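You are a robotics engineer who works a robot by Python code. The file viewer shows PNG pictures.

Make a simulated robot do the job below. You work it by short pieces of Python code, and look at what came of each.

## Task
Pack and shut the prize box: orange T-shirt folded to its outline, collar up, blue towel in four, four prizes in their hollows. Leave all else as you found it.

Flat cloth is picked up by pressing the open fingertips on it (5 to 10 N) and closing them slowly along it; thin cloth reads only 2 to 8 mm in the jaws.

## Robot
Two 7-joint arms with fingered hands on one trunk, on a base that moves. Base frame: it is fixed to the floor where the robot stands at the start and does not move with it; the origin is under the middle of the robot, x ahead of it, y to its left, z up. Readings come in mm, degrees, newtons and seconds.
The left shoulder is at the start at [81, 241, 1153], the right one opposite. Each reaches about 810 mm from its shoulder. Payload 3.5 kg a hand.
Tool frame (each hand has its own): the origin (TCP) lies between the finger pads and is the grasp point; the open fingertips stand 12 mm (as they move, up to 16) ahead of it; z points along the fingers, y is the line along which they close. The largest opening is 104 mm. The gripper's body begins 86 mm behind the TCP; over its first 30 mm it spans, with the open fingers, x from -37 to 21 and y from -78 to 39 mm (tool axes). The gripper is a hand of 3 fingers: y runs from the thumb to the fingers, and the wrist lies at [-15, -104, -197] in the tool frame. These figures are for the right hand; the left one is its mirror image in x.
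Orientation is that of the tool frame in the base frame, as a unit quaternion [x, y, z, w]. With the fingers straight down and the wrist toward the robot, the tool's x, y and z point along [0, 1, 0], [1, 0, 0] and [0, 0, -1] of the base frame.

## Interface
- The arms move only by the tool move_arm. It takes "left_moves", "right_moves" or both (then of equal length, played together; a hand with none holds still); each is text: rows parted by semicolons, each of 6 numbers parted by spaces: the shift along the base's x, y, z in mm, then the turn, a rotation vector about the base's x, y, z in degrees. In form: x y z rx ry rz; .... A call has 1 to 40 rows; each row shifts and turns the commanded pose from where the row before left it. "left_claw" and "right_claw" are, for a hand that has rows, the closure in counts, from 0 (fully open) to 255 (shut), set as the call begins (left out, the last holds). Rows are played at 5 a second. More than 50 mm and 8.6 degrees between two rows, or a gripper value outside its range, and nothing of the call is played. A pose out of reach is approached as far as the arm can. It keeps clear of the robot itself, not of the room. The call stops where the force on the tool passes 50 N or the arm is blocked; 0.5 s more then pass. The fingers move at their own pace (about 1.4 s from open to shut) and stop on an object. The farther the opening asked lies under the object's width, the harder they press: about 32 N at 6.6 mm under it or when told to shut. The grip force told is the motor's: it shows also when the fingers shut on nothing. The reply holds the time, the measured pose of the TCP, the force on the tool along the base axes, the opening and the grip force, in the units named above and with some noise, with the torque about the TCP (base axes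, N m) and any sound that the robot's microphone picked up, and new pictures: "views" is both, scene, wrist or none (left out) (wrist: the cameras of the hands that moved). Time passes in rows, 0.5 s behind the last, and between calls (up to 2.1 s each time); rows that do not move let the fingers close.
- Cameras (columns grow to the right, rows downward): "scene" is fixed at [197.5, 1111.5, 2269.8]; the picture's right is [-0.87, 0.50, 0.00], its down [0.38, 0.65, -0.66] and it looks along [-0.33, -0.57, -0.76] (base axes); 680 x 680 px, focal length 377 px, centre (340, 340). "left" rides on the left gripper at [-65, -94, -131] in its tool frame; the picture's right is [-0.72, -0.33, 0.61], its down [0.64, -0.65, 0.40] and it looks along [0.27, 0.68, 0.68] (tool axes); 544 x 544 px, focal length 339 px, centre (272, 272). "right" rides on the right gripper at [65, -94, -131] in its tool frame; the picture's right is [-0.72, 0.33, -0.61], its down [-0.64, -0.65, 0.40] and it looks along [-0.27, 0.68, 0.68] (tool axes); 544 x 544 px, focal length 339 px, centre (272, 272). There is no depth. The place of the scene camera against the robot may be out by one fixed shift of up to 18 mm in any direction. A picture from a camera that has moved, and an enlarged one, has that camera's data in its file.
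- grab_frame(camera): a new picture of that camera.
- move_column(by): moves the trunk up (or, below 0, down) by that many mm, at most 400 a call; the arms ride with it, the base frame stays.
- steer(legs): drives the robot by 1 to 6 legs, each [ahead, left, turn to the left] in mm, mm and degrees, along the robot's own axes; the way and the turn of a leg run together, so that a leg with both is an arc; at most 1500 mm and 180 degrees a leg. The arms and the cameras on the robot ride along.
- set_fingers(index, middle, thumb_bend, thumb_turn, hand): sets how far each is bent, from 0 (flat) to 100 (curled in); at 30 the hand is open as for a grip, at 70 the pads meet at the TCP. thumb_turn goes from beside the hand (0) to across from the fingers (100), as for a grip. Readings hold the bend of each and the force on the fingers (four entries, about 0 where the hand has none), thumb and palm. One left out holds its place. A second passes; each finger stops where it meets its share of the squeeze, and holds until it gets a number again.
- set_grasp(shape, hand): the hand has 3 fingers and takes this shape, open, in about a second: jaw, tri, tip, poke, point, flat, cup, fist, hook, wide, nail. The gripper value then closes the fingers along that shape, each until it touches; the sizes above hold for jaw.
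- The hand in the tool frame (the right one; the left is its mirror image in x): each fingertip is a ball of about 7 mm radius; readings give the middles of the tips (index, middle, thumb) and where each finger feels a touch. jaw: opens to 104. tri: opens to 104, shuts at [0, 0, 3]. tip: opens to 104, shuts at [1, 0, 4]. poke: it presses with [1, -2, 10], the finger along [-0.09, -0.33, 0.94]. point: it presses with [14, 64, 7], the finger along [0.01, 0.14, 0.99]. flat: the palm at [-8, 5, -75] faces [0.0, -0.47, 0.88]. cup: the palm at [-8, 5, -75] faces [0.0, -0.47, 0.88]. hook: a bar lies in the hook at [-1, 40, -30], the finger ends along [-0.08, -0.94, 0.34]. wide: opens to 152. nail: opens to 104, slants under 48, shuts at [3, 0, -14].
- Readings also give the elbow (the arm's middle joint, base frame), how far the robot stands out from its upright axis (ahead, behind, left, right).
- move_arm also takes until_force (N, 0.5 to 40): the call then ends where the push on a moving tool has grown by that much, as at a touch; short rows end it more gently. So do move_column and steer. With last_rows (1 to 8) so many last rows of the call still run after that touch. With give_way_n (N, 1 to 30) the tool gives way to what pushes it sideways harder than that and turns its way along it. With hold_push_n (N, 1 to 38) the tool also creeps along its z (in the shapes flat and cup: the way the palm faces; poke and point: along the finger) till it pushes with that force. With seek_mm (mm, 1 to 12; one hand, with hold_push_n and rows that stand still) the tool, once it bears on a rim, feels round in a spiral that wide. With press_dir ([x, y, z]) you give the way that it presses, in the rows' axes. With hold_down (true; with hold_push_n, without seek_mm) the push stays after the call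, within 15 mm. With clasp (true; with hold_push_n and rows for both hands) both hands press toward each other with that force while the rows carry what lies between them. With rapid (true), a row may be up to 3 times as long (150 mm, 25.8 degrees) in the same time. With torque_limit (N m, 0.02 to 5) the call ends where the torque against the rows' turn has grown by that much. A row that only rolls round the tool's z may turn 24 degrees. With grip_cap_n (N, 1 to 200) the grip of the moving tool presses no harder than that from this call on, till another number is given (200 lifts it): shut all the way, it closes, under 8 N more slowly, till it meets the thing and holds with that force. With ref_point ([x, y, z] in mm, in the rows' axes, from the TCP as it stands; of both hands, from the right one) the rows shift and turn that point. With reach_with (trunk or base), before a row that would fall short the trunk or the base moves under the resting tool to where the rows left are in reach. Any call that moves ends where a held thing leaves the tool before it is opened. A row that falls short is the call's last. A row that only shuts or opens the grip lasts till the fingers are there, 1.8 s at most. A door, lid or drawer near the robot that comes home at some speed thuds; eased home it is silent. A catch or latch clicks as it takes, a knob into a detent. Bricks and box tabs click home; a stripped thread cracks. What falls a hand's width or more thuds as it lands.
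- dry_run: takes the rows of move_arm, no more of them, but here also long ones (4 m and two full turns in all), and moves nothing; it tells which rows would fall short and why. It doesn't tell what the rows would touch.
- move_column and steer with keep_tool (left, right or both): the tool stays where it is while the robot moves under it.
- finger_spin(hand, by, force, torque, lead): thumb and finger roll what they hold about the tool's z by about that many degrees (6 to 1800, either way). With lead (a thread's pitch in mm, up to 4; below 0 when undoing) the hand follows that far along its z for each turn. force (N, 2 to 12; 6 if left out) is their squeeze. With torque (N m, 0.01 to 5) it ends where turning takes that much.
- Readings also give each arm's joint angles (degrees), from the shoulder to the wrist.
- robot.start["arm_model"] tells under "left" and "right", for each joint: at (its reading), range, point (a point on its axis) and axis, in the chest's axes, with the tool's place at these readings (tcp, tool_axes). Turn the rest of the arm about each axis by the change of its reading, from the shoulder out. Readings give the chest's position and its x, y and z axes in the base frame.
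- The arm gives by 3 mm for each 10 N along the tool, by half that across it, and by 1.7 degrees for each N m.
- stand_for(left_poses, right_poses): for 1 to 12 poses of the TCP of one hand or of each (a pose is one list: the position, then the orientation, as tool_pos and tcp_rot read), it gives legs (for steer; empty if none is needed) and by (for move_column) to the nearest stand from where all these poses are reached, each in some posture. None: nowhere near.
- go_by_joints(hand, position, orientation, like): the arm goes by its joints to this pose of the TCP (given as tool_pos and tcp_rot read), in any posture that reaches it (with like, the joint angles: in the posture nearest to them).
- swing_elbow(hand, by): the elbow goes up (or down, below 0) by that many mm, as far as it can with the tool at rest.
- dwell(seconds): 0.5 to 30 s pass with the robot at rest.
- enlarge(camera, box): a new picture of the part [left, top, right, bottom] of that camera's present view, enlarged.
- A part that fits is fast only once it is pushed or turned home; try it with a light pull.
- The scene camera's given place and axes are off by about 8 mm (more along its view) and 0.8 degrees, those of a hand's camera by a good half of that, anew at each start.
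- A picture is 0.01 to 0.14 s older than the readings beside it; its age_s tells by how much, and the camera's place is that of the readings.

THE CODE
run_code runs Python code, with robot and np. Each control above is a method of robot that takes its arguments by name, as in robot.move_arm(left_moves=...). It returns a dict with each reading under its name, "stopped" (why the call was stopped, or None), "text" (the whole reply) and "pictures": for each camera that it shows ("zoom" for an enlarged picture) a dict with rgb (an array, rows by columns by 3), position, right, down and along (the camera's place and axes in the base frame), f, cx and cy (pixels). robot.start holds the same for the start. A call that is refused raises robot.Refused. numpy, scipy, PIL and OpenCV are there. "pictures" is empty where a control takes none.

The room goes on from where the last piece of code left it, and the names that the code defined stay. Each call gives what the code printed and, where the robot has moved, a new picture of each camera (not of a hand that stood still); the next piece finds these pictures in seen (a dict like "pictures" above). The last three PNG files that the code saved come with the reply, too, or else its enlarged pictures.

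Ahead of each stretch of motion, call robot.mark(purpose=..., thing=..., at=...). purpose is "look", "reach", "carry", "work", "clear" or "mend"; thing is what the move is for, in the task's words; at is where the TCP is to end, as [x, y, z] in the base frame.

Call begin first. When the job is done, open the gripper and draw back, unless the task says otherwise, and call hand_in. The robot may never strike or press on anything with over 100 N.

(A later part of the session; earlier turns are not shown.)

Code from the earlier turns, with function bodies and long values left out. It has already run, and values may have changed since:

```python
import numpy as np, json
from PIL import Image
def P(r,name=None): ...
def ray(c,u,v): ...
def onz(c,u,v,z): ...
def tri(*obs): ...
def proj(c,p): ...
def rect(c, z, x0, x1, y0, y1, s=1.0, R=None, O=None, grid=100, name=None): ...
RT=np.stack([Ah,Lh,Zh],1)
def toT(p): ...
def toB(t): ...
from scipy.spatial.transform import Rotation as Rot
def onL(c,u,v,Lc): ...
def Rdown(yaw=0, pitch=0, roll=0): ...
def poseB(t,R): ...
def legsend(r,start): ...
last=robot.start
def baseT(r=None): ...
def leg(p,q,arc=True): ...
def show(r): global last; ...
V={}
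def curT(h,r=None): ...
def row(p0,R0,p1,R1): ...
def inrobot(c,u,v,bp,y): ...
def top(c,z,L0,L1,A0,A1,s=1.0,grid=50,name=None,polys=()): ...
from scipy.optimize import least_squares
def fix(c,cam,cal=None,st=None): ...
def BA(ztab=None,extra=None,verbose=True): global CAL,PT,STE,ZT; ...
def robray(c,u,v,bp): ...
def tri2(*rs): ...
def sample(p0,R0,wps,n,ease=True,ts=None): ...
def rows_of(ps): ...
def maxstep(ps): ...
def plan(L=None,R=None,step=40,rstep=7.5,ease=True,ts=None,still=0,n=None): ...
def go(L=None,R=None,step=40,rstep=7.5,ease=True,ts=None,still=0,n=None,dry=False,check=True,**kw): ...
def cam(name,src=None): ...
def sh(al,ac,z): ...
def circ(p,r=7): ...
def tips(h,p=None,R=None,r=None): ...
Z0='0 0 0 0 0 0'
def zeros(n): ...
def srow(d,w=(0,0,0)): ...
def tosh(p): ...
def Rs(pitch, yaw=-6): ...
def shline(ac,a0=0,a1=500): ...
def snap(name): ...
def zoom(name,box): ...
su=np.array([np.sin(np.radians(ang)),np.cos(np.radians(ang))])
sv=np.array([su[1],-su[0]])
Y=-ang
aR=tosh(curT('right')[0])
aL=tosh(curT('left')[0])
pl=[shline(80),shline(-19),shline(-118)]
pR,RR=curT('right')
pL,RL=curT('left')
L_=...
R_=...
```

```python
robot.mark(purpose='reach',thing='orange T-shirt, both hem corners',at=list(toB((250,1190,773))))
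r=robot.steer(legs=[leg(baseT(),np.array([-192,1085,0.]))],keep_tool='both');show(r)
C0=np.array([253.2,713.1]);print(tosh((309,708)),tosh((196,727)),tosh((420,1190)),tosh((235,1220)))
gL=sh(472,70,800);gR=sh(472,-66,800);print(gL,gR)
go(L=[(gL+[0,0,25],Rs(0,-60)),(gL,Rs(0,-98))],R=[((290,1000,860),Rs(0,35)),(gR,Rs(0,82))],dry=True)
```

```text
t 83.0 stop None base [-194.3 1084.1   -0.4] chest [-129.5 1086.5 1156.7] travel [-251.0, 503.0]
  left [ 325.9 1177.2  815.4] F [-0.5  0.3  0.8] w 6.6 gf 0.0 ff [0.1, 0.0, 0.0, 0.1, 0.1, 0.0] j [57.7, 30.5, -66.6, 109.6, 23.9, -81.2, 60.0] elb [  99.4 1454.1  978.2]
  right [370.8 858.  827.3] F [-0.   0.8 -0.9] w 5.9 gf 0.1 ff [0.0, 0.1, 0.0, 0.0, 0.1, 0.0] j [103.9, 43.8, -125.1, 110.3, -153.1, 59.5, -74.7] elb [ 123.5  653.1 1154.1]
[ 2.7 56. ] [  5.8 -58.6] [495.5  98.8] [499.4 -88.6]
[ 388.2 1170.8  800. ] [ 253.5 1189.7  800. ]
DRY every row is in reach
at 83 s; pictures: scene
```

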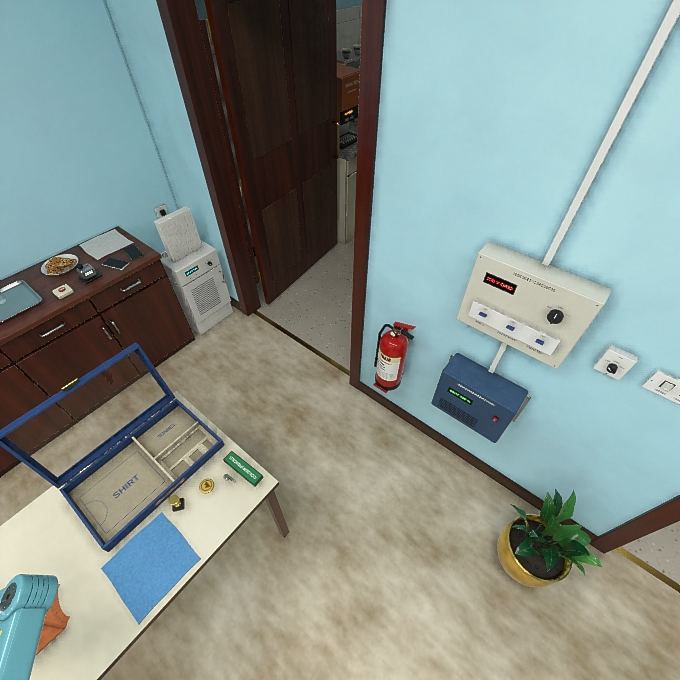

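```python
gL=sh(470,72,808);gR=sh(472,-64,808)
r=go(L=[(gL+[-20,5,30],Rs(0,-65)),(gL,Rs(0,-98))],R=[((285,1020,865),Rs(0,40)),(gR,Rs(0,82))],step=45,left_claw=172,right_claw=172)
V['p21']=dict(right=snap('right'),left=snap('left'))
pl=[shline(100),shline(0),shline(-100)]
top(V['p21']['right'],768,1050,1300,180,480,2.6,name='a.png',polys=pl+[circ(t) for t in tips('right')+tips('left')])
top(V['p21']['left'],768,900,1300,180,480,2.2,name='b.png',polys=pl+[circ(t) for t in tips('left')+tips('right')])
top(zoom('scene',[0,560,120,680]),768,660,1000,130,460,2.4,name='c.png',polys=pl)
```

```text
t 87.3 stop None base [-194.2 1084.1   -0.4] chest [-129.1 1086.6 1156.9] travel [-251.0, 503.0]
  left [ 388.2 1167.6  805.9] F [0.6 0.5 0.2] w 32.7 gf 0.0 ff [0.1, 0.0, 0.0, 0.0, 0.0, 0.0] j [74.1, 15.7, -64.9, 49.1, 96.0, -74.3, -75.1] elb [ 163.1 1379.  1035.8]
  right [ 254.6 1190.4  808.6] F [0.9 0.3 0.1] w 32.1 gf 0.0 ff [0.0, 0.1, 0.0, 0.1, 0.0, 0.0] j [117.9, -12.5, -146.4, 86.9, -137.8, -6.7, -105.2] elb [ 169.6  925.9 1222. ]
at 87 s; pictures: scene, right, left, a.png, b.png, c.png
```

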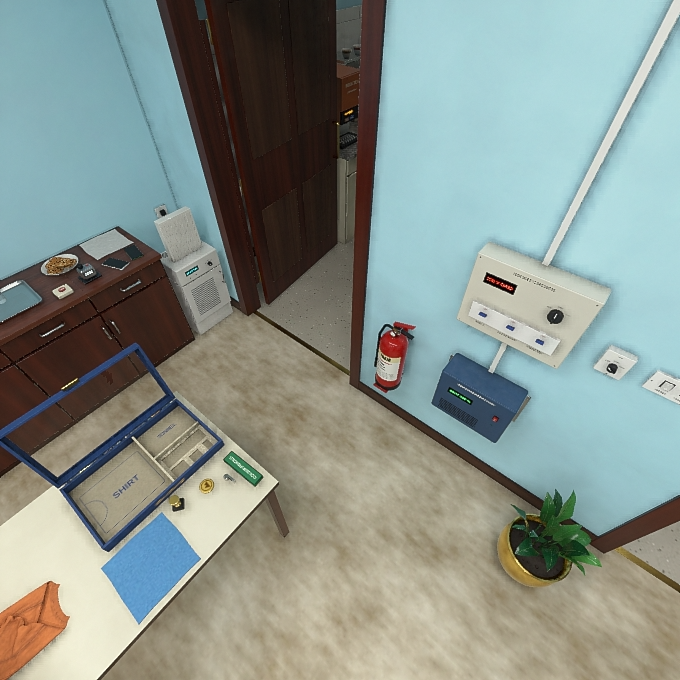

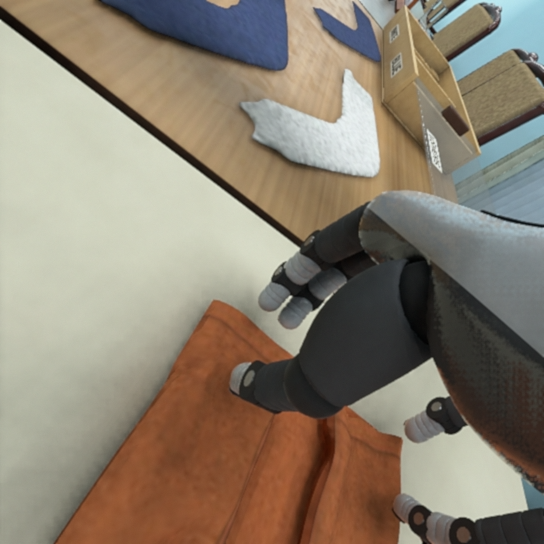

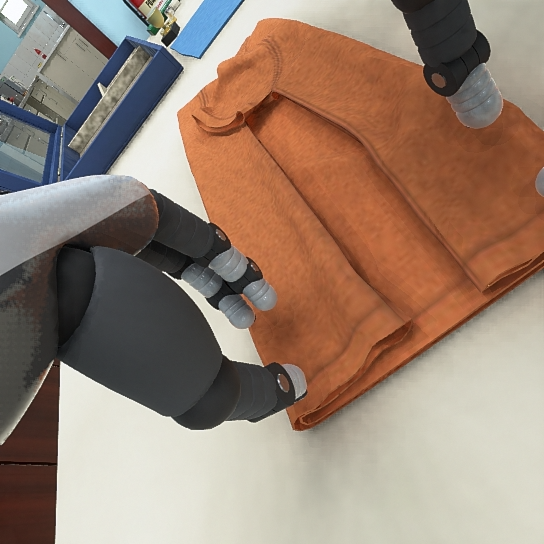

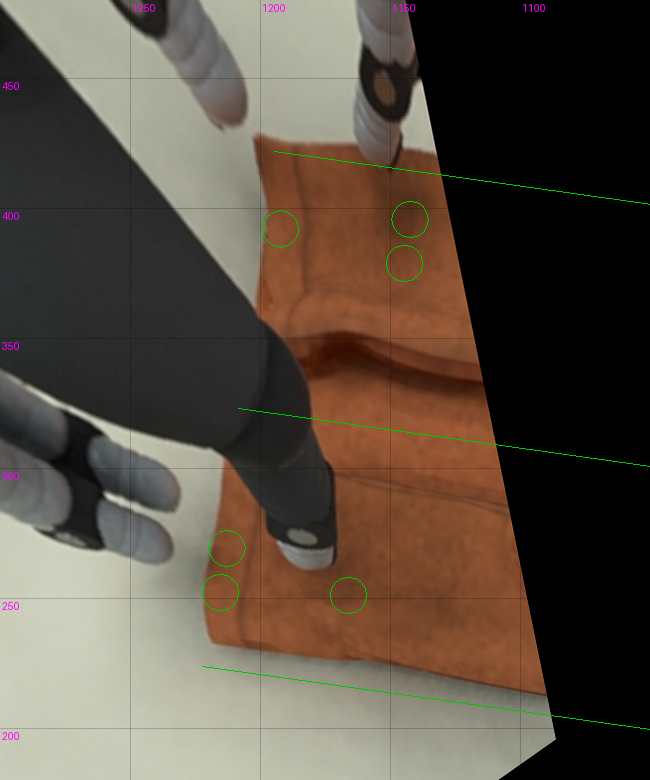

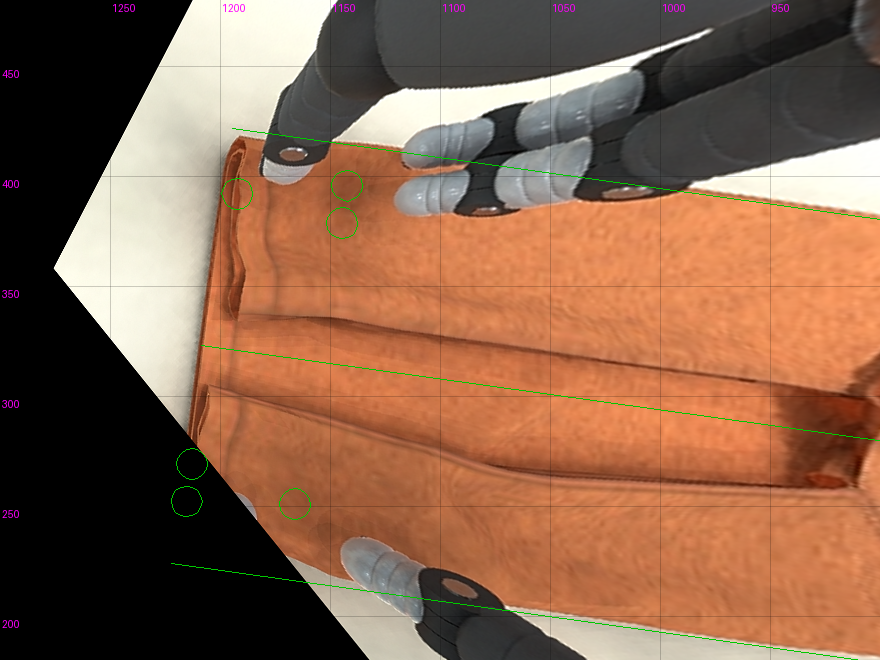

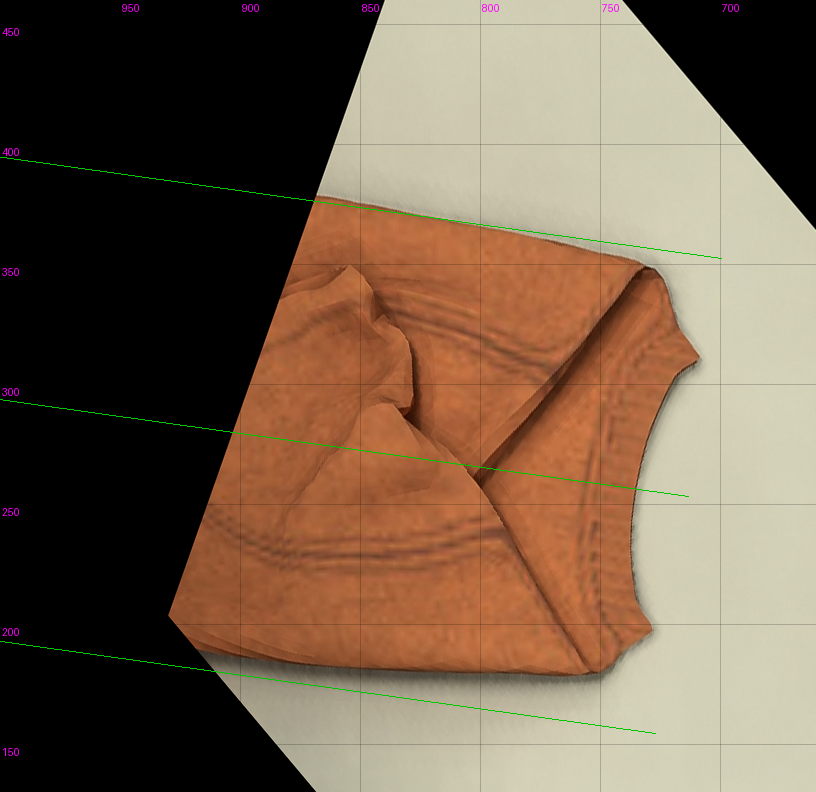

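```python
def dry_seq(L=None,R=None,**k):
    m={}
    for h,w in(('left',L),('right',R)):
        if w:
            p,Rm=curT(h);rows=[]
            for q,Q in w:
                Q=Rm if Q is None else Q
                rows.append(row(p,Rm,q,Q));p,Rm=np.array(q,float),Q
            m[h+'_moves']=';'.join(rows)
    t=robot.dry_run(**m)['text'];print(t.split('\nleft fingertips')[0].split('\nright fingertips')[0][:1200])
seq=[(468,773),(455,790),(420,850),(355,915),(310,900),(263,810),(255,815)]
dry_seq(L=[(sh(a,72,z),None) for a,z in seq],R=[(sh(a+2,-64,z),None) for a,z in seq])
AM=robot.start['arm_model']
def fk(h,q):
    m=AM[h];T=np.eye(4);pts_=[]
    for i in range(7):
        pts_.append((T@np.r_[m['point'][i],1])[:3])
        Rm=Rot.from_rotvec(np.array(m['axis'][i])*np.radians(q[i]-m['at'][i])).as_matrix();p=np.array(m['point'][i])
        M=np.eye(4);M[:3,:3]=Rm;M[:3,3]=p-Rm@p;T=T@M
    return (T@np.r_[m['tcp'],1])[:3],T[:3,:3]@np.array(m['tool_axes']).T,pts_
def chestT(r=None):
    r=r or last;return toT(r['chest position']),RT.T@np.array(r['chest axes']).T
def ik(h,p,Rm,q0,ch=None,fixj=None,w=0.02):
    cp,cR=ch or chestT();pc=cR.T@(np.array(p)-cp);Rc=cR.T@Rm
    lo,hi=np.array(AM[h]['range']).T;q0=np.clip(q0,lo+.1,hi-.1)
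    def f(q):
        a,b,_=fk(h,q);r=np.r_[a-pc,5*Rot.from_matrix(b@Rc.T).as_rotvec(degrees=True),w*(q-q0)]
        return np.r_[r,3*(q[fixj[0]]-fixj[1])] if fixj else r
    s=least_squares(f,q0,bounds=(lo,hi));return s.x,np.linalg.norm(s.fun[:6]),cp+cR@fk(h,s.x)[2][3]
p,Rm=curT('right');q=np.array(last['right_joint angles'])
for j3 in range(-146,-40,15):
    q,e,el=ik('right',p,Rm,q,fixj=(2,j3));print(q,round(e,1),el)
for q0 in([80,0,-80,85,90,-40,-60],[80,0,-80,85,-90,40,120]):
  for j3 in(-120,-100,-80,-60):print(ik('right',p,Rm,np.array(q0,float),fixj=(2,j3)))
```

```text
right hand would fall short: row 5, 6, 7 (row 5: joint 3, 5 at its end (1 is at the shoulder); short by 37.0 mm and 0.0 degrees; another posture of the arm reaches the last pose; with reach_with the robot looks for a place from which the rows are in reach)
[ 117.9  -12.3 -146.    87.3 -139.1   -6.3 -104.1] 0.0 [ 174.3  925.2 1221.5]
[ 114.2   -5.8 -140.2   90.7 -164.    -0.8  -86.6] 17.2 [ 184.4  894.1 1206.4]
[  97.9    5.8 -116.3   89.5  -98.5   26.6 -172. ] 7.7 [ 192.   840.4 1131. ]
[  87.1    9.8 -102.4   91.5 -110.1   39.3 -172. ] 15.6 [ 183.1  821.5 1081. ]
[  76.9   11.2  -90.2   94.3 -120.    50.5 -172. ] 28.5 [ 167.4  815.1 1036. ]
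[  68.3   10.7  -80.2   97.3 -127.8   60.  -172. ] 44.3 [149.5 817.2 999.9]
[  61.7    9.4  -72.5   99.9 -133.1   67.5 -172. ] 61.0 [132.8 823.2 973.9]
[  56.8    7.9  -66.2  102.1 -136.5   73.6 -172. ] 77.7 [119.  830.2 955.9]
(array([ 100.6,    4. , -120. ,   87.3,   91.3,  -23.2,    1.1]), np.float64(0.025554877634047152), array([ 192.7,  849.2, 1143.5]))
(array([  85.5,    9.5, -100. ,   87.3,   77.1,  -40.4,   -2.1]), np.float64(0.017015897987865604), array([ 181.4,  823.5, 1073.9]))
(array([ 69.9,   9.5, -80. ,  87.3,  65.6, -56. ,  -9.2]), np.float64(0.013262130969217597), array([ 154.3,  823.6, 1007.3]))
(array([ 54.8,   4. , -60. ,  87.3,  52.9, -70.9, -19. ]), np.float64(0.012048484058157477), array([113.9, 849.4, 949.6]))
(array([ 100.6,    3.5, -120.4,   84.7,  -79.6,   23.1,  172. ]), np.float64(8.683013034761183), array([ 192.7,  851.7, 1143.2]))
(array([ 85.3,   9.1, -99.7,  84.6, -97.9,  40.2, 172. ]), np.float64(9.598309304919182), array([ 181.3,  825.7, 1073.2]))
(array([  69.9,    9.5,  -80. ,   87.3, -114.4,   56. ,  170.8]), np.float64(0.01325506186845832), array([ 154.3,  823.6, 1007.3]))
(array([  54.8,    4. ,  -60. ,   87.3, -127. ,   70.9,  160.9]), np.float64(0.012042267119392805), array([114. , 849.4, 949.6]))
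at 87 s; pictures: scene
```

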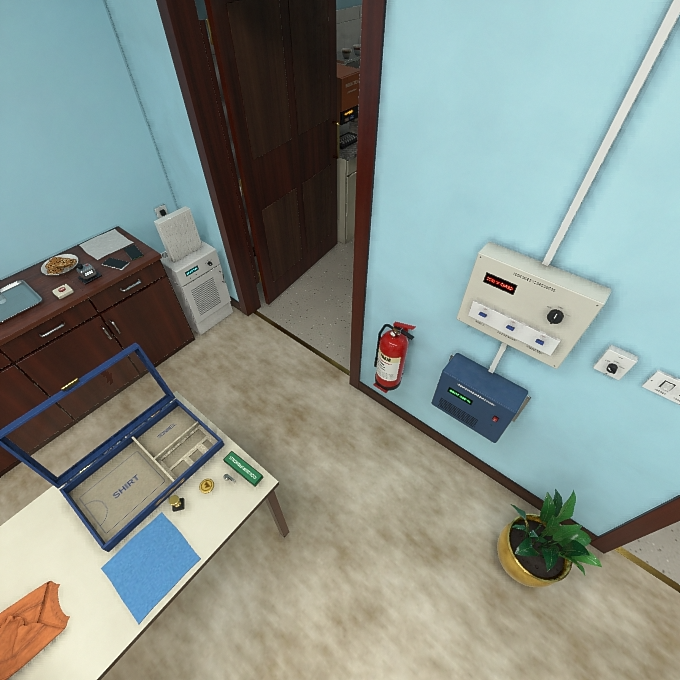

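```python
robot.mark(purpose='mend',thing='right arm posture for the half fold of the orange T-shirt',at=list(toB((254,1160,880))))
r=go(R=[((256,1185,850),None),((262,1140,895),Rs(0,74))],step=40)
q0=np.array(last['right_joint angles'])
tgt=np.array([252.,1165,875]);q1,e,el=ik('right',tgt,Rs(0,82),np.array([85,9.5,-95,87,77,-40,-2.]),fixj=(2,-88));print(q0,q1,e,el)
cp,cR=chestT()
for s in np.linspace(0,1,11):
    a,b,_=fk('right',q0+(q1-q0)*s);a=cp+cR@a;b=cR@b
    print(a,a+b@np.array([65,-94,-131]),a+b@np.array([0,25,10]))
```

```text
t 88.4 stop None base [-194.2 1084.2   -0.3] chest [-129.2 1086.4 1155.7] travel [-251.0, 503.0]
  left [ 387.8 1168.   806.7] F [ 0.6  0.5 -0.4] w 32.7 gf 0.1 ff [0.0, 0.1, 0.0, 0.0, 0.1, 0.1] j [74.2, 15.7, -64.9, 49.1, 96.1, -74.4, -75.1] elb [ 165.4 1382.7 1035.5]
  right [ 263.7 1139.5  892.3] F [-0.5  0.2  0.7] w 32.1 gf 0.0 ff [0.0, 0.1, 0.0, 0.0, 0.0, 0.0] j [133.1, -2.3, -144.5, 101.5, -150.5, -5.2, -85.5] elb [ 153.8  872.2 1297.7]
[ 133.1   -2.3 -144.5  101.5 -150.5   -5.2  -85.5] [ 85.7  16.  -88.   96.8  77.4 -52.7  -1.9] 0.0019028840270896464 [ 178.8  789.6 1080.5]
[ 264.8 1139.5  892.8] [ 176.5 1066.7 1023.6] [ 271.8 1163.6  882.9]
[ 214.8 1200.3  917.3] [ 166.2 1118.8 1062.9] [ 225.7 1223.4  908.7]
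[ 194.8 1255.4  968.4] [ 188.7 1150.2 1106.7] [ 208.2 1276.6  958.7]
[ 211.9 1291.8 1027.9] [ 234.8 1156.1 1134.2] [ 225.6 1311.4 1015.6]
[ 260.4 1301.7 1073.3] [ 285.9 1140.1 1132. ] [ 272.2 1320.8 1058.5]
[ 322.8 1286.  1086.6] [ 321.8 1112.6 1099.7] [ 331.6 1305.8 1070.7]
[ 376.2 1252.8 1061.6] [ 328.7 1086.  1049.6] [ 382.  1274.2 1046.3]
[ 399.7 1214.9 1006.6] [ 304.4 1069.6 1001.3] [ 403.9 1237.8  993.1]
[ 382.8 1184.2  941.5] [ 258.8 1066.5  973.1] [ 386.5 1208.2  930. ]
[ 328.4 1167.7  890.8] [ 209.6 1072.9  975.2] [ 332.3 1192.3  880.5]
[ 252. 1165.  875.] [ 174.5 1080.9 1006. ] [ 255.4 1189.7  865. ]
at 88 s; pictures: scene, right
```

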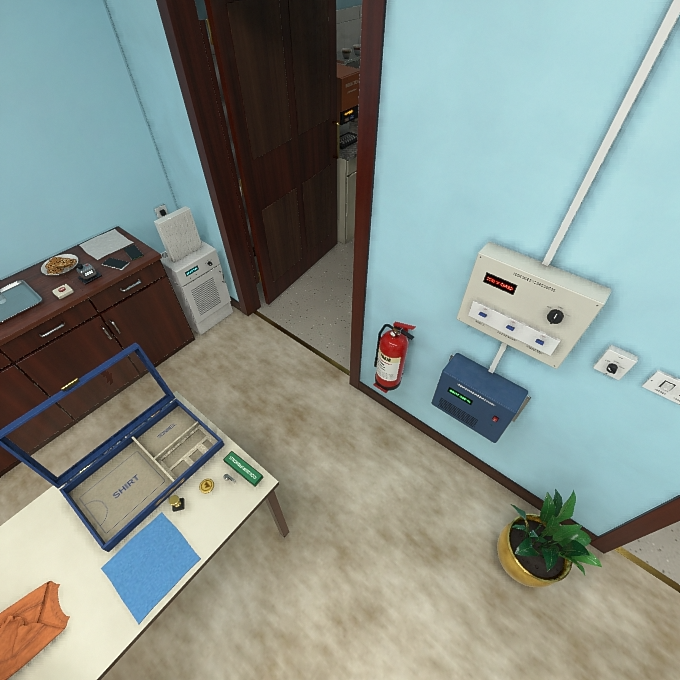

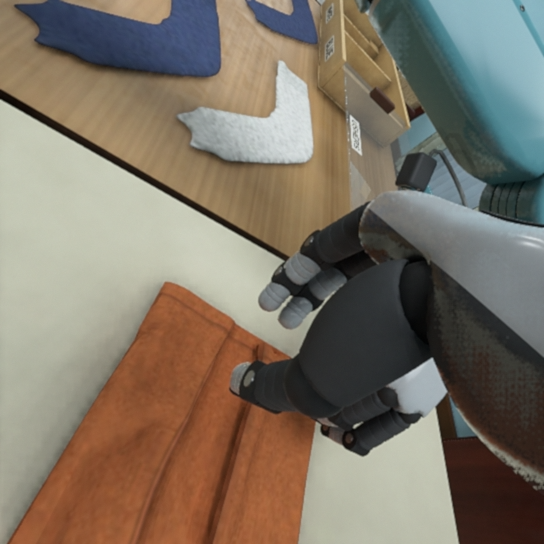

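```python
for tgt,yaw,j3 in[((255,1130,870),74,-125),((255,1130,870),74,-112),((250,1080,870),74,-100)]:
    q1,e,el=ik('right',np.array(tgt,float),Rs(0,yaw),np.array([100,4,-120,87,91,-23,1.]),fixj=(2,j3));print(q1,e,el)
    for s in np.linspace(0,1,7):
        a,b,_=fk('right',q0+(q1-q0)*s);a=cp+cR@a;b=cR@b
        print('  ',a,a+b@np.array([65,-94,-131]))
print([cp+cR@x for x in fk('left',last['left_joint angles'])[2][3:]])
```

```text
[ 115.3   13.8 -125.   103.9   84.4  -20.7   20.5] 0.013772427530351038 [ 181.8  795.8 1216.1]
   [ 264.8 1139.5  892.8] [ 176.5 1066.7 1023.6]
   [ 237.  1195.1  927.5] [ 199.7 1128.2 1083.6]
   [ 267.2 1231.6  973.7] [ 282.  1127.2 1111.9]
   [ 327.9 1221.7  986.9] [ 340.5 1071.1 1072.7]
   [ 362.2 1177.1  951.1] [ 316.4 1017.  1001. ]
   [ 333.1 1135.9  895.6] [ 231.9 1013.7  966.5]
   [ 255. 1130.  870.] [ 166.6 1057.5 1001. ]
[ 104.7   19.3 -112.   103.9   79.1  -33.    16.6] 0.010042603570068727 [ 182.9  770.2 1166.6]
   [ 264.8 1139.5  892.8] [ 176.5 1066.7 1023.6]
   [ 223.1 1208.5  935.5] [ 192.9 1130.4 1087.8]
   [ 252.8 1252.9  999. ] [ 273.3 1130.6 1120.8]
   [ 326.7 1242.3 1022.4] [ 335.1 1078.4 1079.8]
   [ 375.5 1191.   979.5] [ 315.7 1029.4 1002.2]
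   [ 348.1 1142.5  906.3] [ 233.8 1025.1  964.3]
   [ 255. 1130.  870.] [ 166.6 1057.5 1001. ]
[  94.4   31.5 -100.   110.3   75.9  -42.9    8.5] 0.008592732207459243 [ 159.7  711.6 1121.7]
   [ 264.8 1139.5  892.8] [ 176.5 1066.7 1023.6]
   [ 209.3 1214.1  943.9] [ 186.3 1125.9 1091.9]
   [ 241.2 1255.1 1024. ] [ 265.8 1118.2 1128.4]
   [ 328.2 1230.6 1053.6] [ 328.9 1059.6 1085.2]
   [ 386.4 1162.5 1000.6] [ 310.9 1006.  1003.6]
   [ 355.7 1101.5  912.1] [230.3 993.  964. ]
   [ 250. 1080.  870.] [ 161.6 1007.5 1001. ]
[array([ 164.6, 1382.7, 1034.6]), array([ 253.7, 1361.8, 1014.7]), array([ 418.9, 1270.2, 1002.7]), array([ 414.4, 1237.2,  958.8])]
at 88 s; pictures: none, as the robot has not moved
```

```python
tgt=np.array([255,1010,885.]);q1,e,el=ik('right',tgt,Rs(0,74),np.array([100,4,-120,87,91,-23,1.]),fixj=(2,-112));print(q1,e,el)
fa=[cp+cR@x for x in fk('left',last['left_joint angles'])[2][3:]]+[curT('left')[0]]
def dseg(p,a,b):t=np.clip((p-a)@(b-a)/((b-a)@(b-a)),0,1);return np.linalg.norm(p-a-t*(b-a))
mins=[]
for s in np.linspace(0,1,21):
    a,b,_=fk('right',q0+(q1-q0)*s);a=cp+cR@a;b=cR@b
    mins.append(min(dseg(a+b@np.array(t),fa[i],fa[i+1]) for t in([0,30,10],[0,-30,10],[65,-94,-131],[0,50,-70]) for i in range(4)))
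print(np.round(mins))
if min(mins)>95:
    pb=poseB(tgt,Rs(0,74))
    r=robot.go_by_joints(hand='right',position=[float(x) for x in pb[:3]],orientation=[float(x) for x in pb[3:]],like=[float(x) for x in q1]);show(r)
```

```text
[ 106.5   42.  -112.   114.5   89.5  -35.    -3.6] 0.005894153667532464 [ 131.   663.2 1169.6]
[128. 135. 130. 125. 120. 117. 102.  93.  89.  90.  86.  89. 100. 113. 125. 135. 142. 150. 159. 173. 192.]
at 88 s; pictures: none, as the robot has not moved
```

```python
tgt=np.array([255,975,885.]);q1,e,el=ik('right',tgt,Rs(0,74),np.array([100,4,-120,87,91,-23,1.]),fixj=(2,-112));print(q1,e,el)
mins=[]
for s in np.linspace(0,1,21):
    a,b,_=fk('right',q0+(q1-q0)*s);a=cp+cR@a;b=cR@b
    mins.append(min(dseg(a+b@np.array(t),fa[i],fa[i+1]) for t in([0,30,10],[0,-30,10],[65,-94,-131],[0,50,-70]) for i in range(4)))
print(np.round(mins))
assert min(mins)>88
pb=poseB(tgt,Rs(0,74))
r=robot.go_by_joints(hand='right',position=[float(x) for x in pb[:3]],orientation=[float(x) for x in pb[3:]],like=[float(x) for x in q1]);show(r)
seq=[(472,808),(468,773),(455,790),(420,850),(355,915),(310,900),(263,810),(255,815)]
dry_seq(L=[(sh(a,72,z),None) for a,z in seq],R=[(sh(a+2,-64,z),Rs(0,82)) for a,z in seq])
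```

```text
[ 106.4   48.2 -112.   115.5   93.9  -36.1  -11.7] 0.006578433363140612 [ 109.8  637.9 1166.8]
[128. 135. 130. 124. 120. 117. 104.  97.  96.  94.  98. 109. 127. 144. 158. 168. 175. 181. 189. 201. 217.]
t 93.8 stop None base [-194.2 1084.1   -0.4] chest [-129.4 1086.2 1155.9] travel [-251.0, 503.0]
  left [ 387.8 1167.9  807. ] F [-0.2 -0.  -0.4] w 32.7 gf 0.0 ff [0.0, 0.0, 0.0, 0.0, 0.0, 0.0] j [74.2, 15.7, -64.9, 49.0, 96.1, -74.4, -75.2] elb [ 162.7 1384.7 1036.7]
  right [253.5 974.7 885.7] F [-0.1  0.3 -0.2] w 31.9 gf 0.0 ff [0.0, 0.0, 0.0, 0.0, 0.1, 0.0] j [102.7, 49.0, -107.6, 115.1, 92.8, -38.7, -12.0] elb [ 107.6  635.  1155.5]
every row is in reach
at 94 s; pictures: scene, right
```

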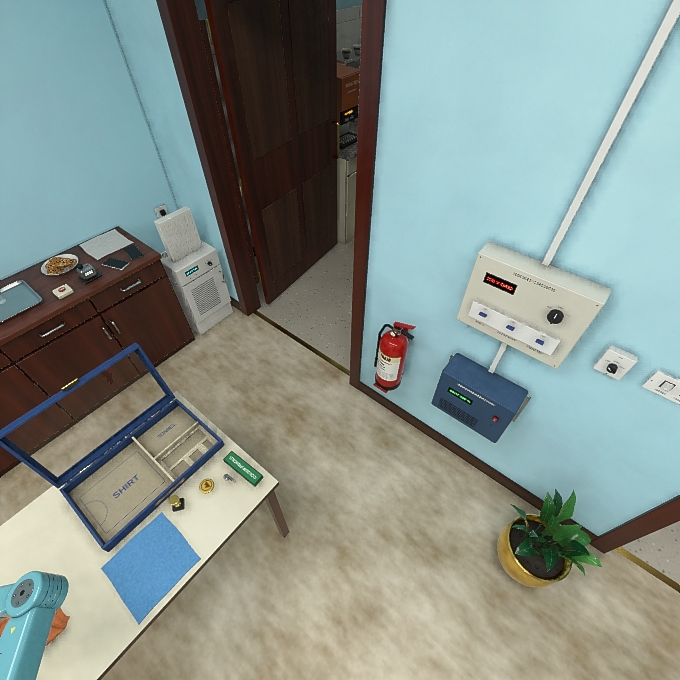

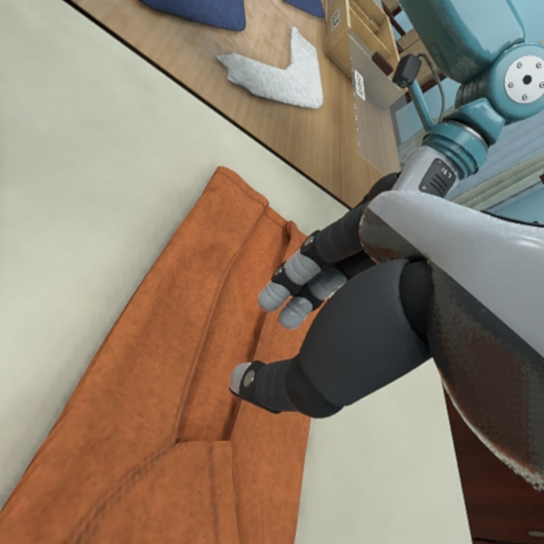

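```python
robot.mark(purpose='reach',thing='orange T-shirt, both hem corners',at=list(toB(sh(469,-64,774))))
r=go(L=[(sh(468,72,806),None),(sh(467,72,800),None),(sh(467,72,784),Rs(0,-98))],R=[(sh(440,-64,840),Rs(0,81)),(sh(468,-64,806),Rs(0,82)),(sh(469,-64,784),Rs(0,82))],step=32,ts=np.array([0,.6,.83,1]),still=1)
print(tosh(curT('left')[0]),tosh(curT('right')[0]))
r=robot.move_arm(left_moves=zeros(6),right_moves=zeros(6),hold_push_n=8);show(r)
m=';'.join([srow(np.r_[-su*3.5,0])]*3+[Z0]*4)
r=robot.move_arm(left_moves=m,right_moves=m,hold_push_n=8,left_claw=255,right_claw=255,grip_cap_n=7.5);show(r)
print(r['left_fingertips'],r['right_fingertips'])
Image.fromarray(zoom('right',[130,230,390,490])['rgb']).save('a.png');Image.fromarray(zoom('left',[190,220,450,480])['rgb']).save('b.png')
```

```text
t 96.9 stop None base [-194.2 1084.1   -0.4] chest [-129.3 1086.9 1157.5] travel [-251.0, 503.0]
  left [ 391.1 1166.7  784.6] F [0.4 0.6 0.4] w 32.7 gf 0.0 ff [0.0, 0.0, 0.0, 0.0, 0.0, 0.1] j [72.9, 13.1, -64.9, 43.6, 95.4, -73.1, -79.4] elb [ 163.8 1367.8 1031. ]
  right [ 256.5 1186.4  783.4] F [-0.6  1.   0. ] w 31.9 gf 0.1 ff [0.0, 0.0, 0.0, 0.0, 0.0, 0.1] j [88.5, 7.4, -109.1, 83.9, 82.0, -31.9, -3.1] elb [ 184.1  832.8 1084.9]
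[468.4  73.4] [469.2 -62.6]
t 98.7 stop None base [-194.2 1084.1   -0.4] chest [-131.7 1085.9 1158.7] travel [-251.0, 503.0]
  left [ 389.5 1164.8  776. ] F [-0.8  1.1  9. ] w 33.3 gf 0.0 ff [0.0, 0.0, 0.1, 0.0, 0.1, 0.0] j [72.4, 11.8, -64.6, 41.0, 95.3, -72.7, -81.4] elb [ 162.1 1361.6 1028. ]
  right [ 256.4 1187.6  775.8] F [ 1.  -0.1  7.4] w 35.6 gf 0.1 ff [0.1, 0.0, 0.0, 0.0, 0.1, 0.0] j [87.3, 7.2, -109.1, 82.9, 81.5, -31.1, -3.8] elb [ 182.9  834.9 1078.9]
t 100.7 stop None base [-194.2 1084.1   -0.4] chest [-131.7 1085.9 1158.7] travel [-251.0, 503.0]
  left [ 389.5 1155.1  776.4] F [ 0.4 -1.2  7. ] w 0.1 gf 7.5 ff [0.0, 0.0, 0.1, 0.0, 0.0, 0.1] j [72.4, 10.8, -64.7, 41.0, 94.7, -72.2, -80.4] elb [ 163.6 1355.2 1025.2]
  right [ 255.5 1177.9  775.7] F [-0.3  0.9  7.8] w 17.3 gf 7.5 ff [0.1, 0.1, 0.0, 0.0, 0.0, 0.0] j [87.4, 8.9, -109.3, 84.6, 80.9, -31.0, -3.6] elb [ 182.7  826.8 1080.4]
[[-5.0, 2.6, 4.1], [10.7, 4.2, 3.6], [0.1, -13.6, 3.4]] [[6.0, 13.2, 2.9], [-10.9, 14.8, 2.6], [0.4, -11.5, 0.6]]
at 101 s; pictures: scene, right, left, a.png, b.png
```

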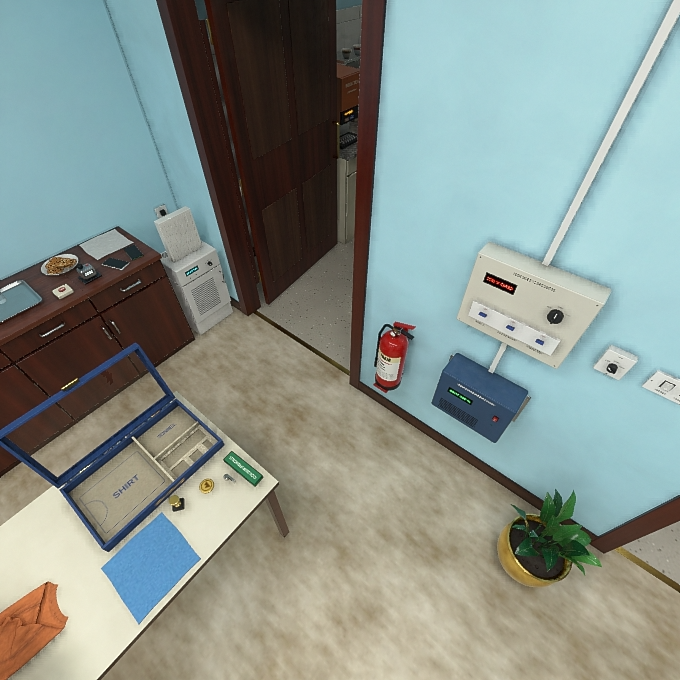

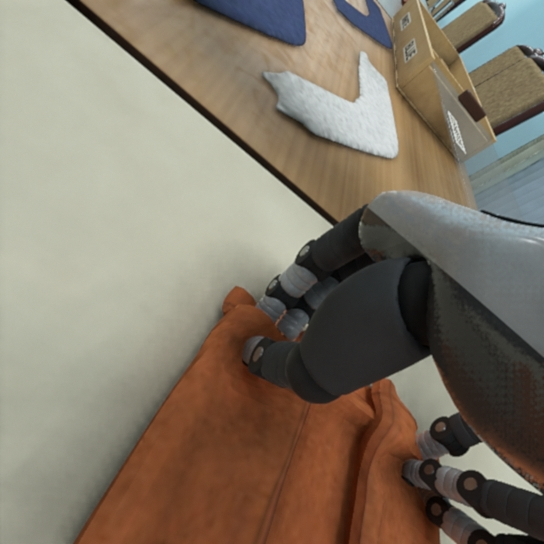

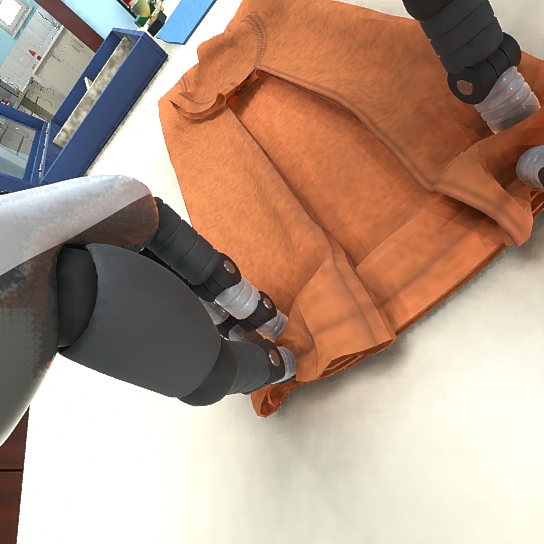

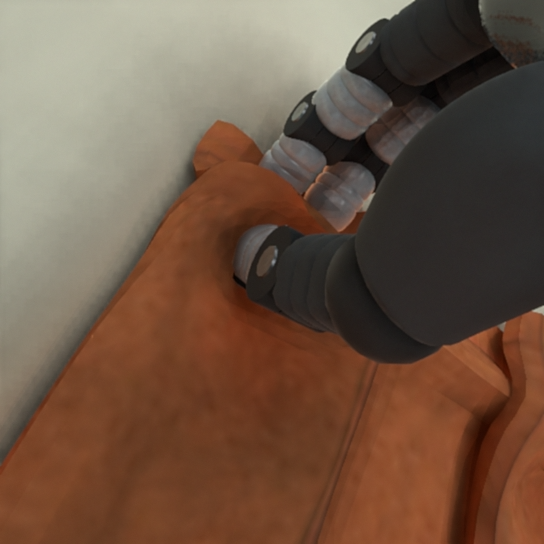

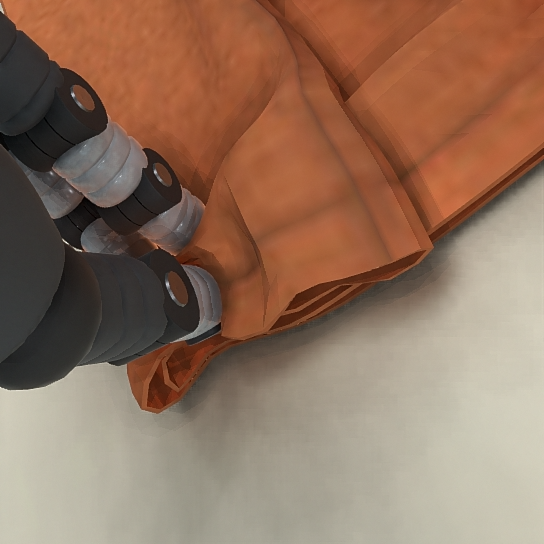

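```python
r=robot.move_arm(left_moves=zeros(3),right_moves=zeros(3),hold_push_n=7,left_claw=255,right_claw=255,grip_cap_n=25);show(r)
print(r['left_fingertips'],r['right_fingertips'])
aR=tosh(curT('right')[0]);aL=tosh(curT('left')[0]);print(aR,aL)
robot.mark(purpose='work',thing='orange T-shirt: fold the hem up to the collar',at=list(toB(sh(45,aR[1],815))))
seq=[(448,795),(412,852),(352,915)]
r=go(L=[(sh(a,aL[1],z),None) for a,z in seq],R=[(sh(a+1,aR[1],z),None) for a,z in seq],step=18)
top(zoom('scene',[0,560,120,680]),768,660,1000,130,460,2.4,name='c.png',polys=pl)
```

```text
t 102.1 stop None base [-194.2 1084.    -0.4] chest [-131.3 1085.9 1158.7] travel [-251.0, 503.0]
  left [ 389.6 1155.6  776.7] F [ 0.1 -0.   7. ] w 0.1 gf 24.4 ff [0.1, 0.0, 0.0, 0.0, 0.1, 0.0] j [72.4, 10.9, -64.7, 41.3, 94.7, -72.2, -80.2] elb [ 165.1 1360.3 1027.1]
  right [ 255.8 1176.8  774. ] F [ 0.7 -0.3  8. ] w 6.6 gf 24.7 ff [0.1, 0.0, 0.0, 0.0, 0.0, 0.0] j [87.4, 8.9, -109.3, 84.6, 80.9, -31.1, -3.5] elb [ 178.5  824.2 1081. ]
[[-7.6, 3.7, 4.1], [9.5, 1.6, 4.1], [-0.3, -12.3, 3.9]] [[13.3, 4.3, 2.6], [-11.4, 7.7, 2.3], [-0.1, -7.9, 1.4]]
[459.6 -61.9] [457.1  73.4]
t 105.2 stop None base [-194.2 1084.1   -0.4] chest [-129.3 1085.9 1157.8] travel [-251.0, 503.0]
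  left [ 375.2 1051.7  910.2] F [-0.8 -1.1 -0.2] w 0.1 gf 25.8 ff [0.0, 0.0, 0.0, 0.0, 0.1, 0.0] j [82.8, 4.4, -63.6, 53.4, 91.4, -77.4, -56.5] elb [ 181.7 1326.4 1077.9]
  right [ 240.6 1070.9  911.2] F [0.  0.  0.2] w 4.4 gf 25.8 ff [0.0, 0.0, 0.0, 0.0, 0.0, 0.0] j [103.2, 33.0, -102.8, 111.9, 91.2, -42.0, -4.9] elb [ 156.9  702.9 1163.9]
at 105 s; pictures: scene, right, left, c.png
```

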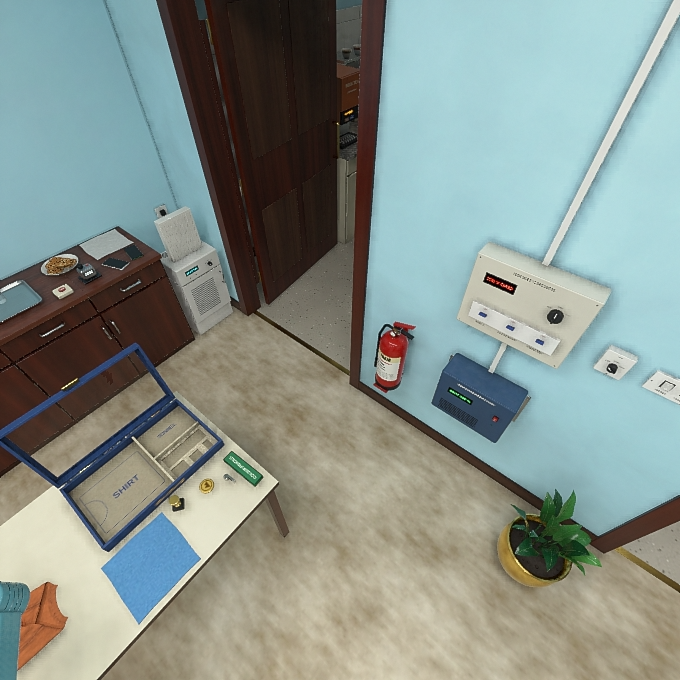

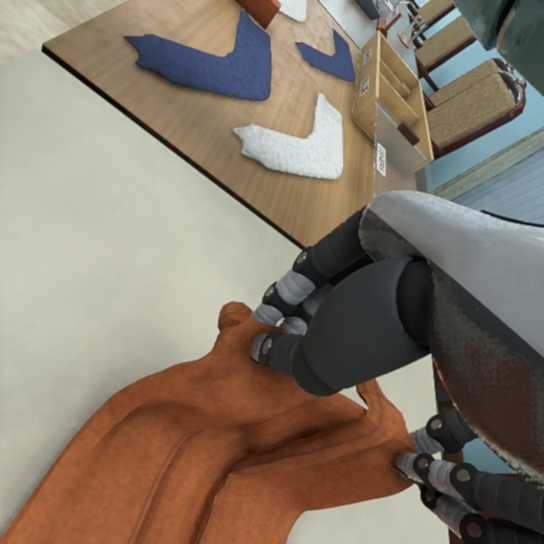

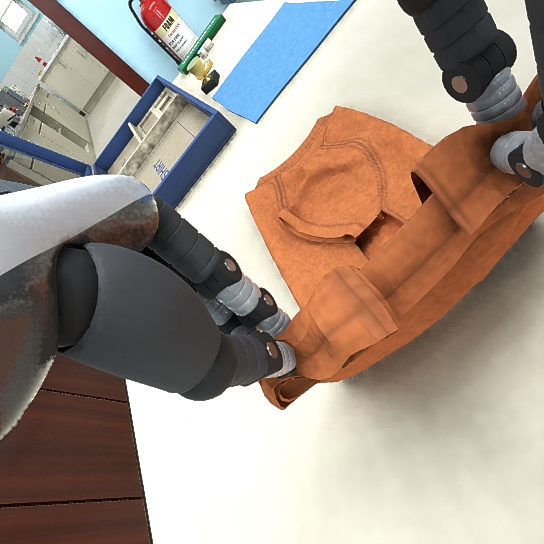

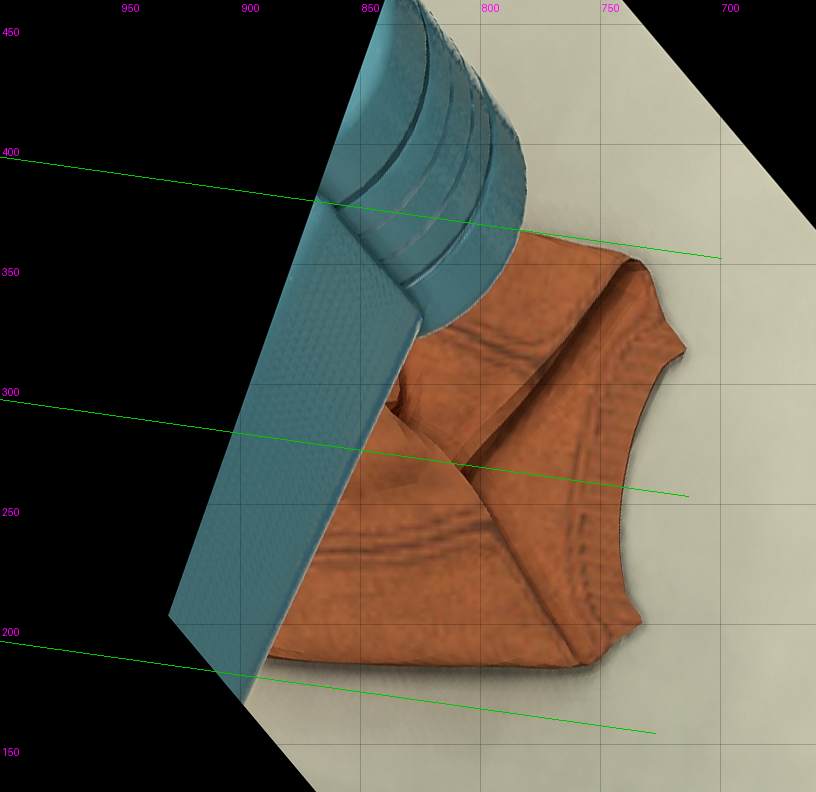

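```python
b=baseT()
r=robot.steer(legs=[leg(b,np.r_[b[:2]-su*215,b[2]])],until_force=15);show(r)
print(tosh(curT('left')[0]),tosh(curT('right')[0]))
V['p22']=dict(right=snap('right'),left=snap('left'))
top(V['p22']['left'],768,620,1100,130,460,1.8,name='a.png',polys=pl)
top(V['p22']['right'],768,620,1100,130,460,1.8,name='b.png',polys=pl)
```

```text
t 110.4 stop None base [-218.7  875.3    0.2] chest [-159.8  873.7 1158.4] travel [-252.0, 502.0]
  left [346.2 839.5 910.7] F [-0.6  0.4  0.6] w 0.1 gf 24.9 ff [0.1, 0.0, 0.0, 0.0, 0.1, 0.0] j [82.8, 4.4, -63.5, 53.4, 91.5, -77.4, -56.5] elb [ 154.7 1111.2 1076.8]
  right [211.7 859.1 911.9] F [ 0.7  0.7 -0.2] w 4.4 gf 24.5 ff [0.1, 0.1, 0.0, 0.0, 0.0, 0.1] j [103.1, 33.0, -102.8, 111.8, 91.2, -42.0, -4.9] elb [ 129.1  489.9 1165.6]
[138.1  74.5] [138.8 -61.5]
at 110 s; pictures: scene, right, left, a.png, b.png
```

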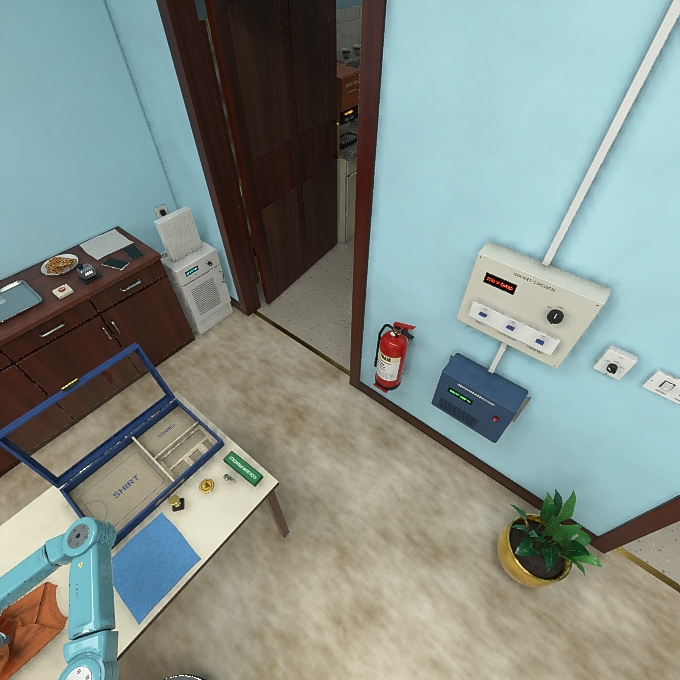

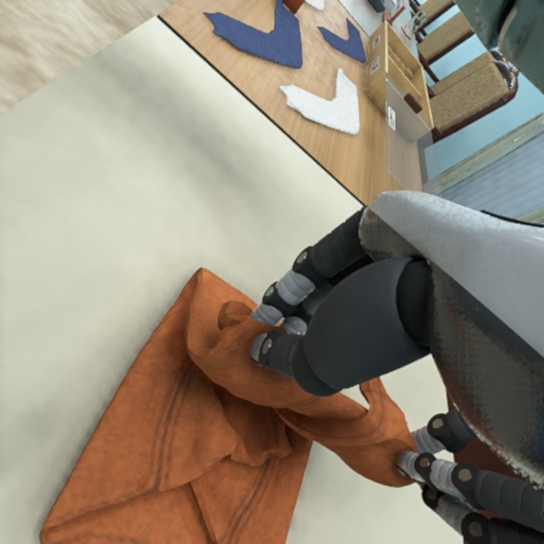

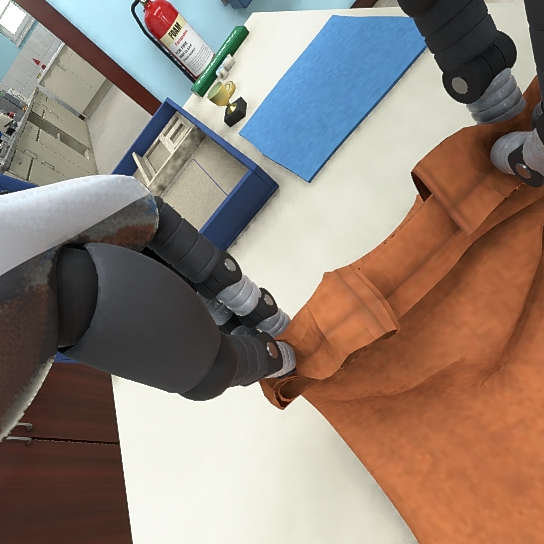

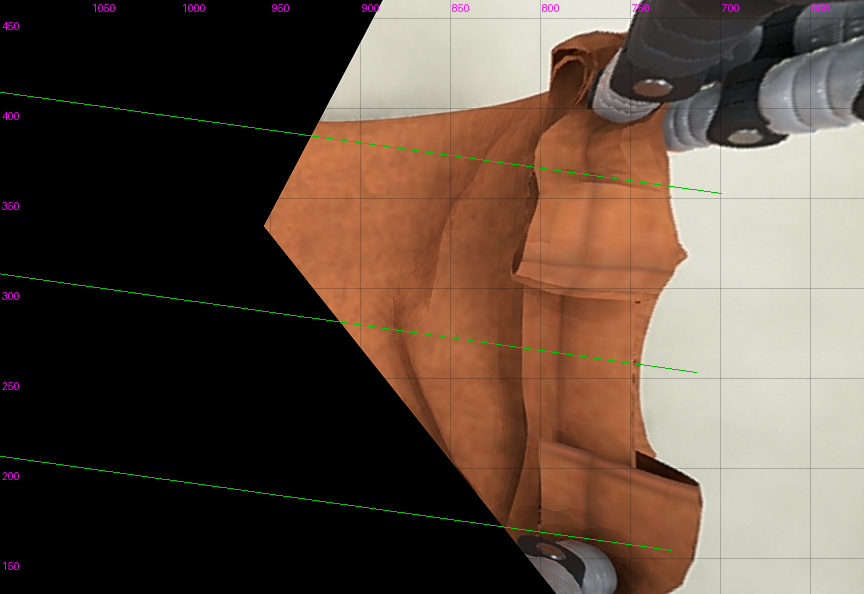

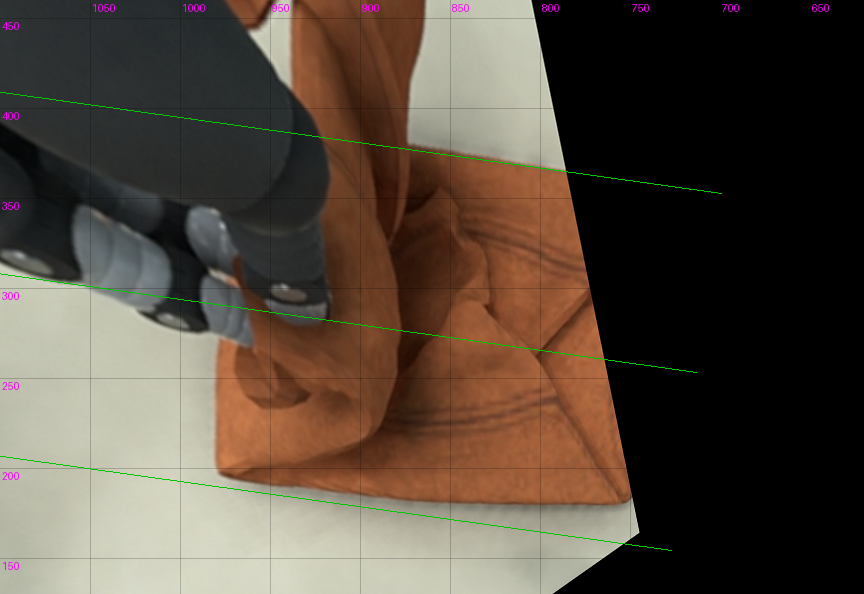

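```python
seq=[(100,880),(70,842),(56,812)]
r=go(L=[(sh(a,73,z),Rs(0,-98)) for a,z in seq],R=[(sh(a,-63,z),Rs(5*(i+1),82)) for i,(a,z) in enumerate(seq)],step=16)
V['p23']=dict(right=snap('right'),left=snap('left'))
top(V['p23']['left'],780,620,1100,130,460,1.8,name='a.png',polys=pl)
top(V['p23']['right'],780,620,1100,130,460,1.8,name='b.png',polys=pl)
top(zoom('scene',[0,560,120,680]),775,660,1000,130,460,2.4,name='c.png',polys=pl)
```

```text
t 112.9 stop None base [-218.6  875.2    0.2] chest [-159.7  873.5 1158.7] travel [-252.0, 502.0]
  left [331.  758.8 811.7] F [-0.6  0.7  0.4] w 0.1 gf 24.5 ff [0.0, 0.0, 0.0, 0.0, 0.0, 0.0] j [81.2, -14.0, -80.3, 25.1, 104.4, -62.8, -69.9] elb [ 133.1 1012.9 1068.5]
  right [196.1 774.6 811.7] F [0.3 0.3 0.1] w 4.3 gf 24.8 ff [0.0, 0.0, 0.0, 0.1, 0.1, 0.1] j [79.0, 53.5, -99.8, 110.9, 106.4, -25.3, -48.3] elb [  44.1  408.4 1078.2]
at 113 s; pictures: scene, right, left, a.png, b.png, c.png
```

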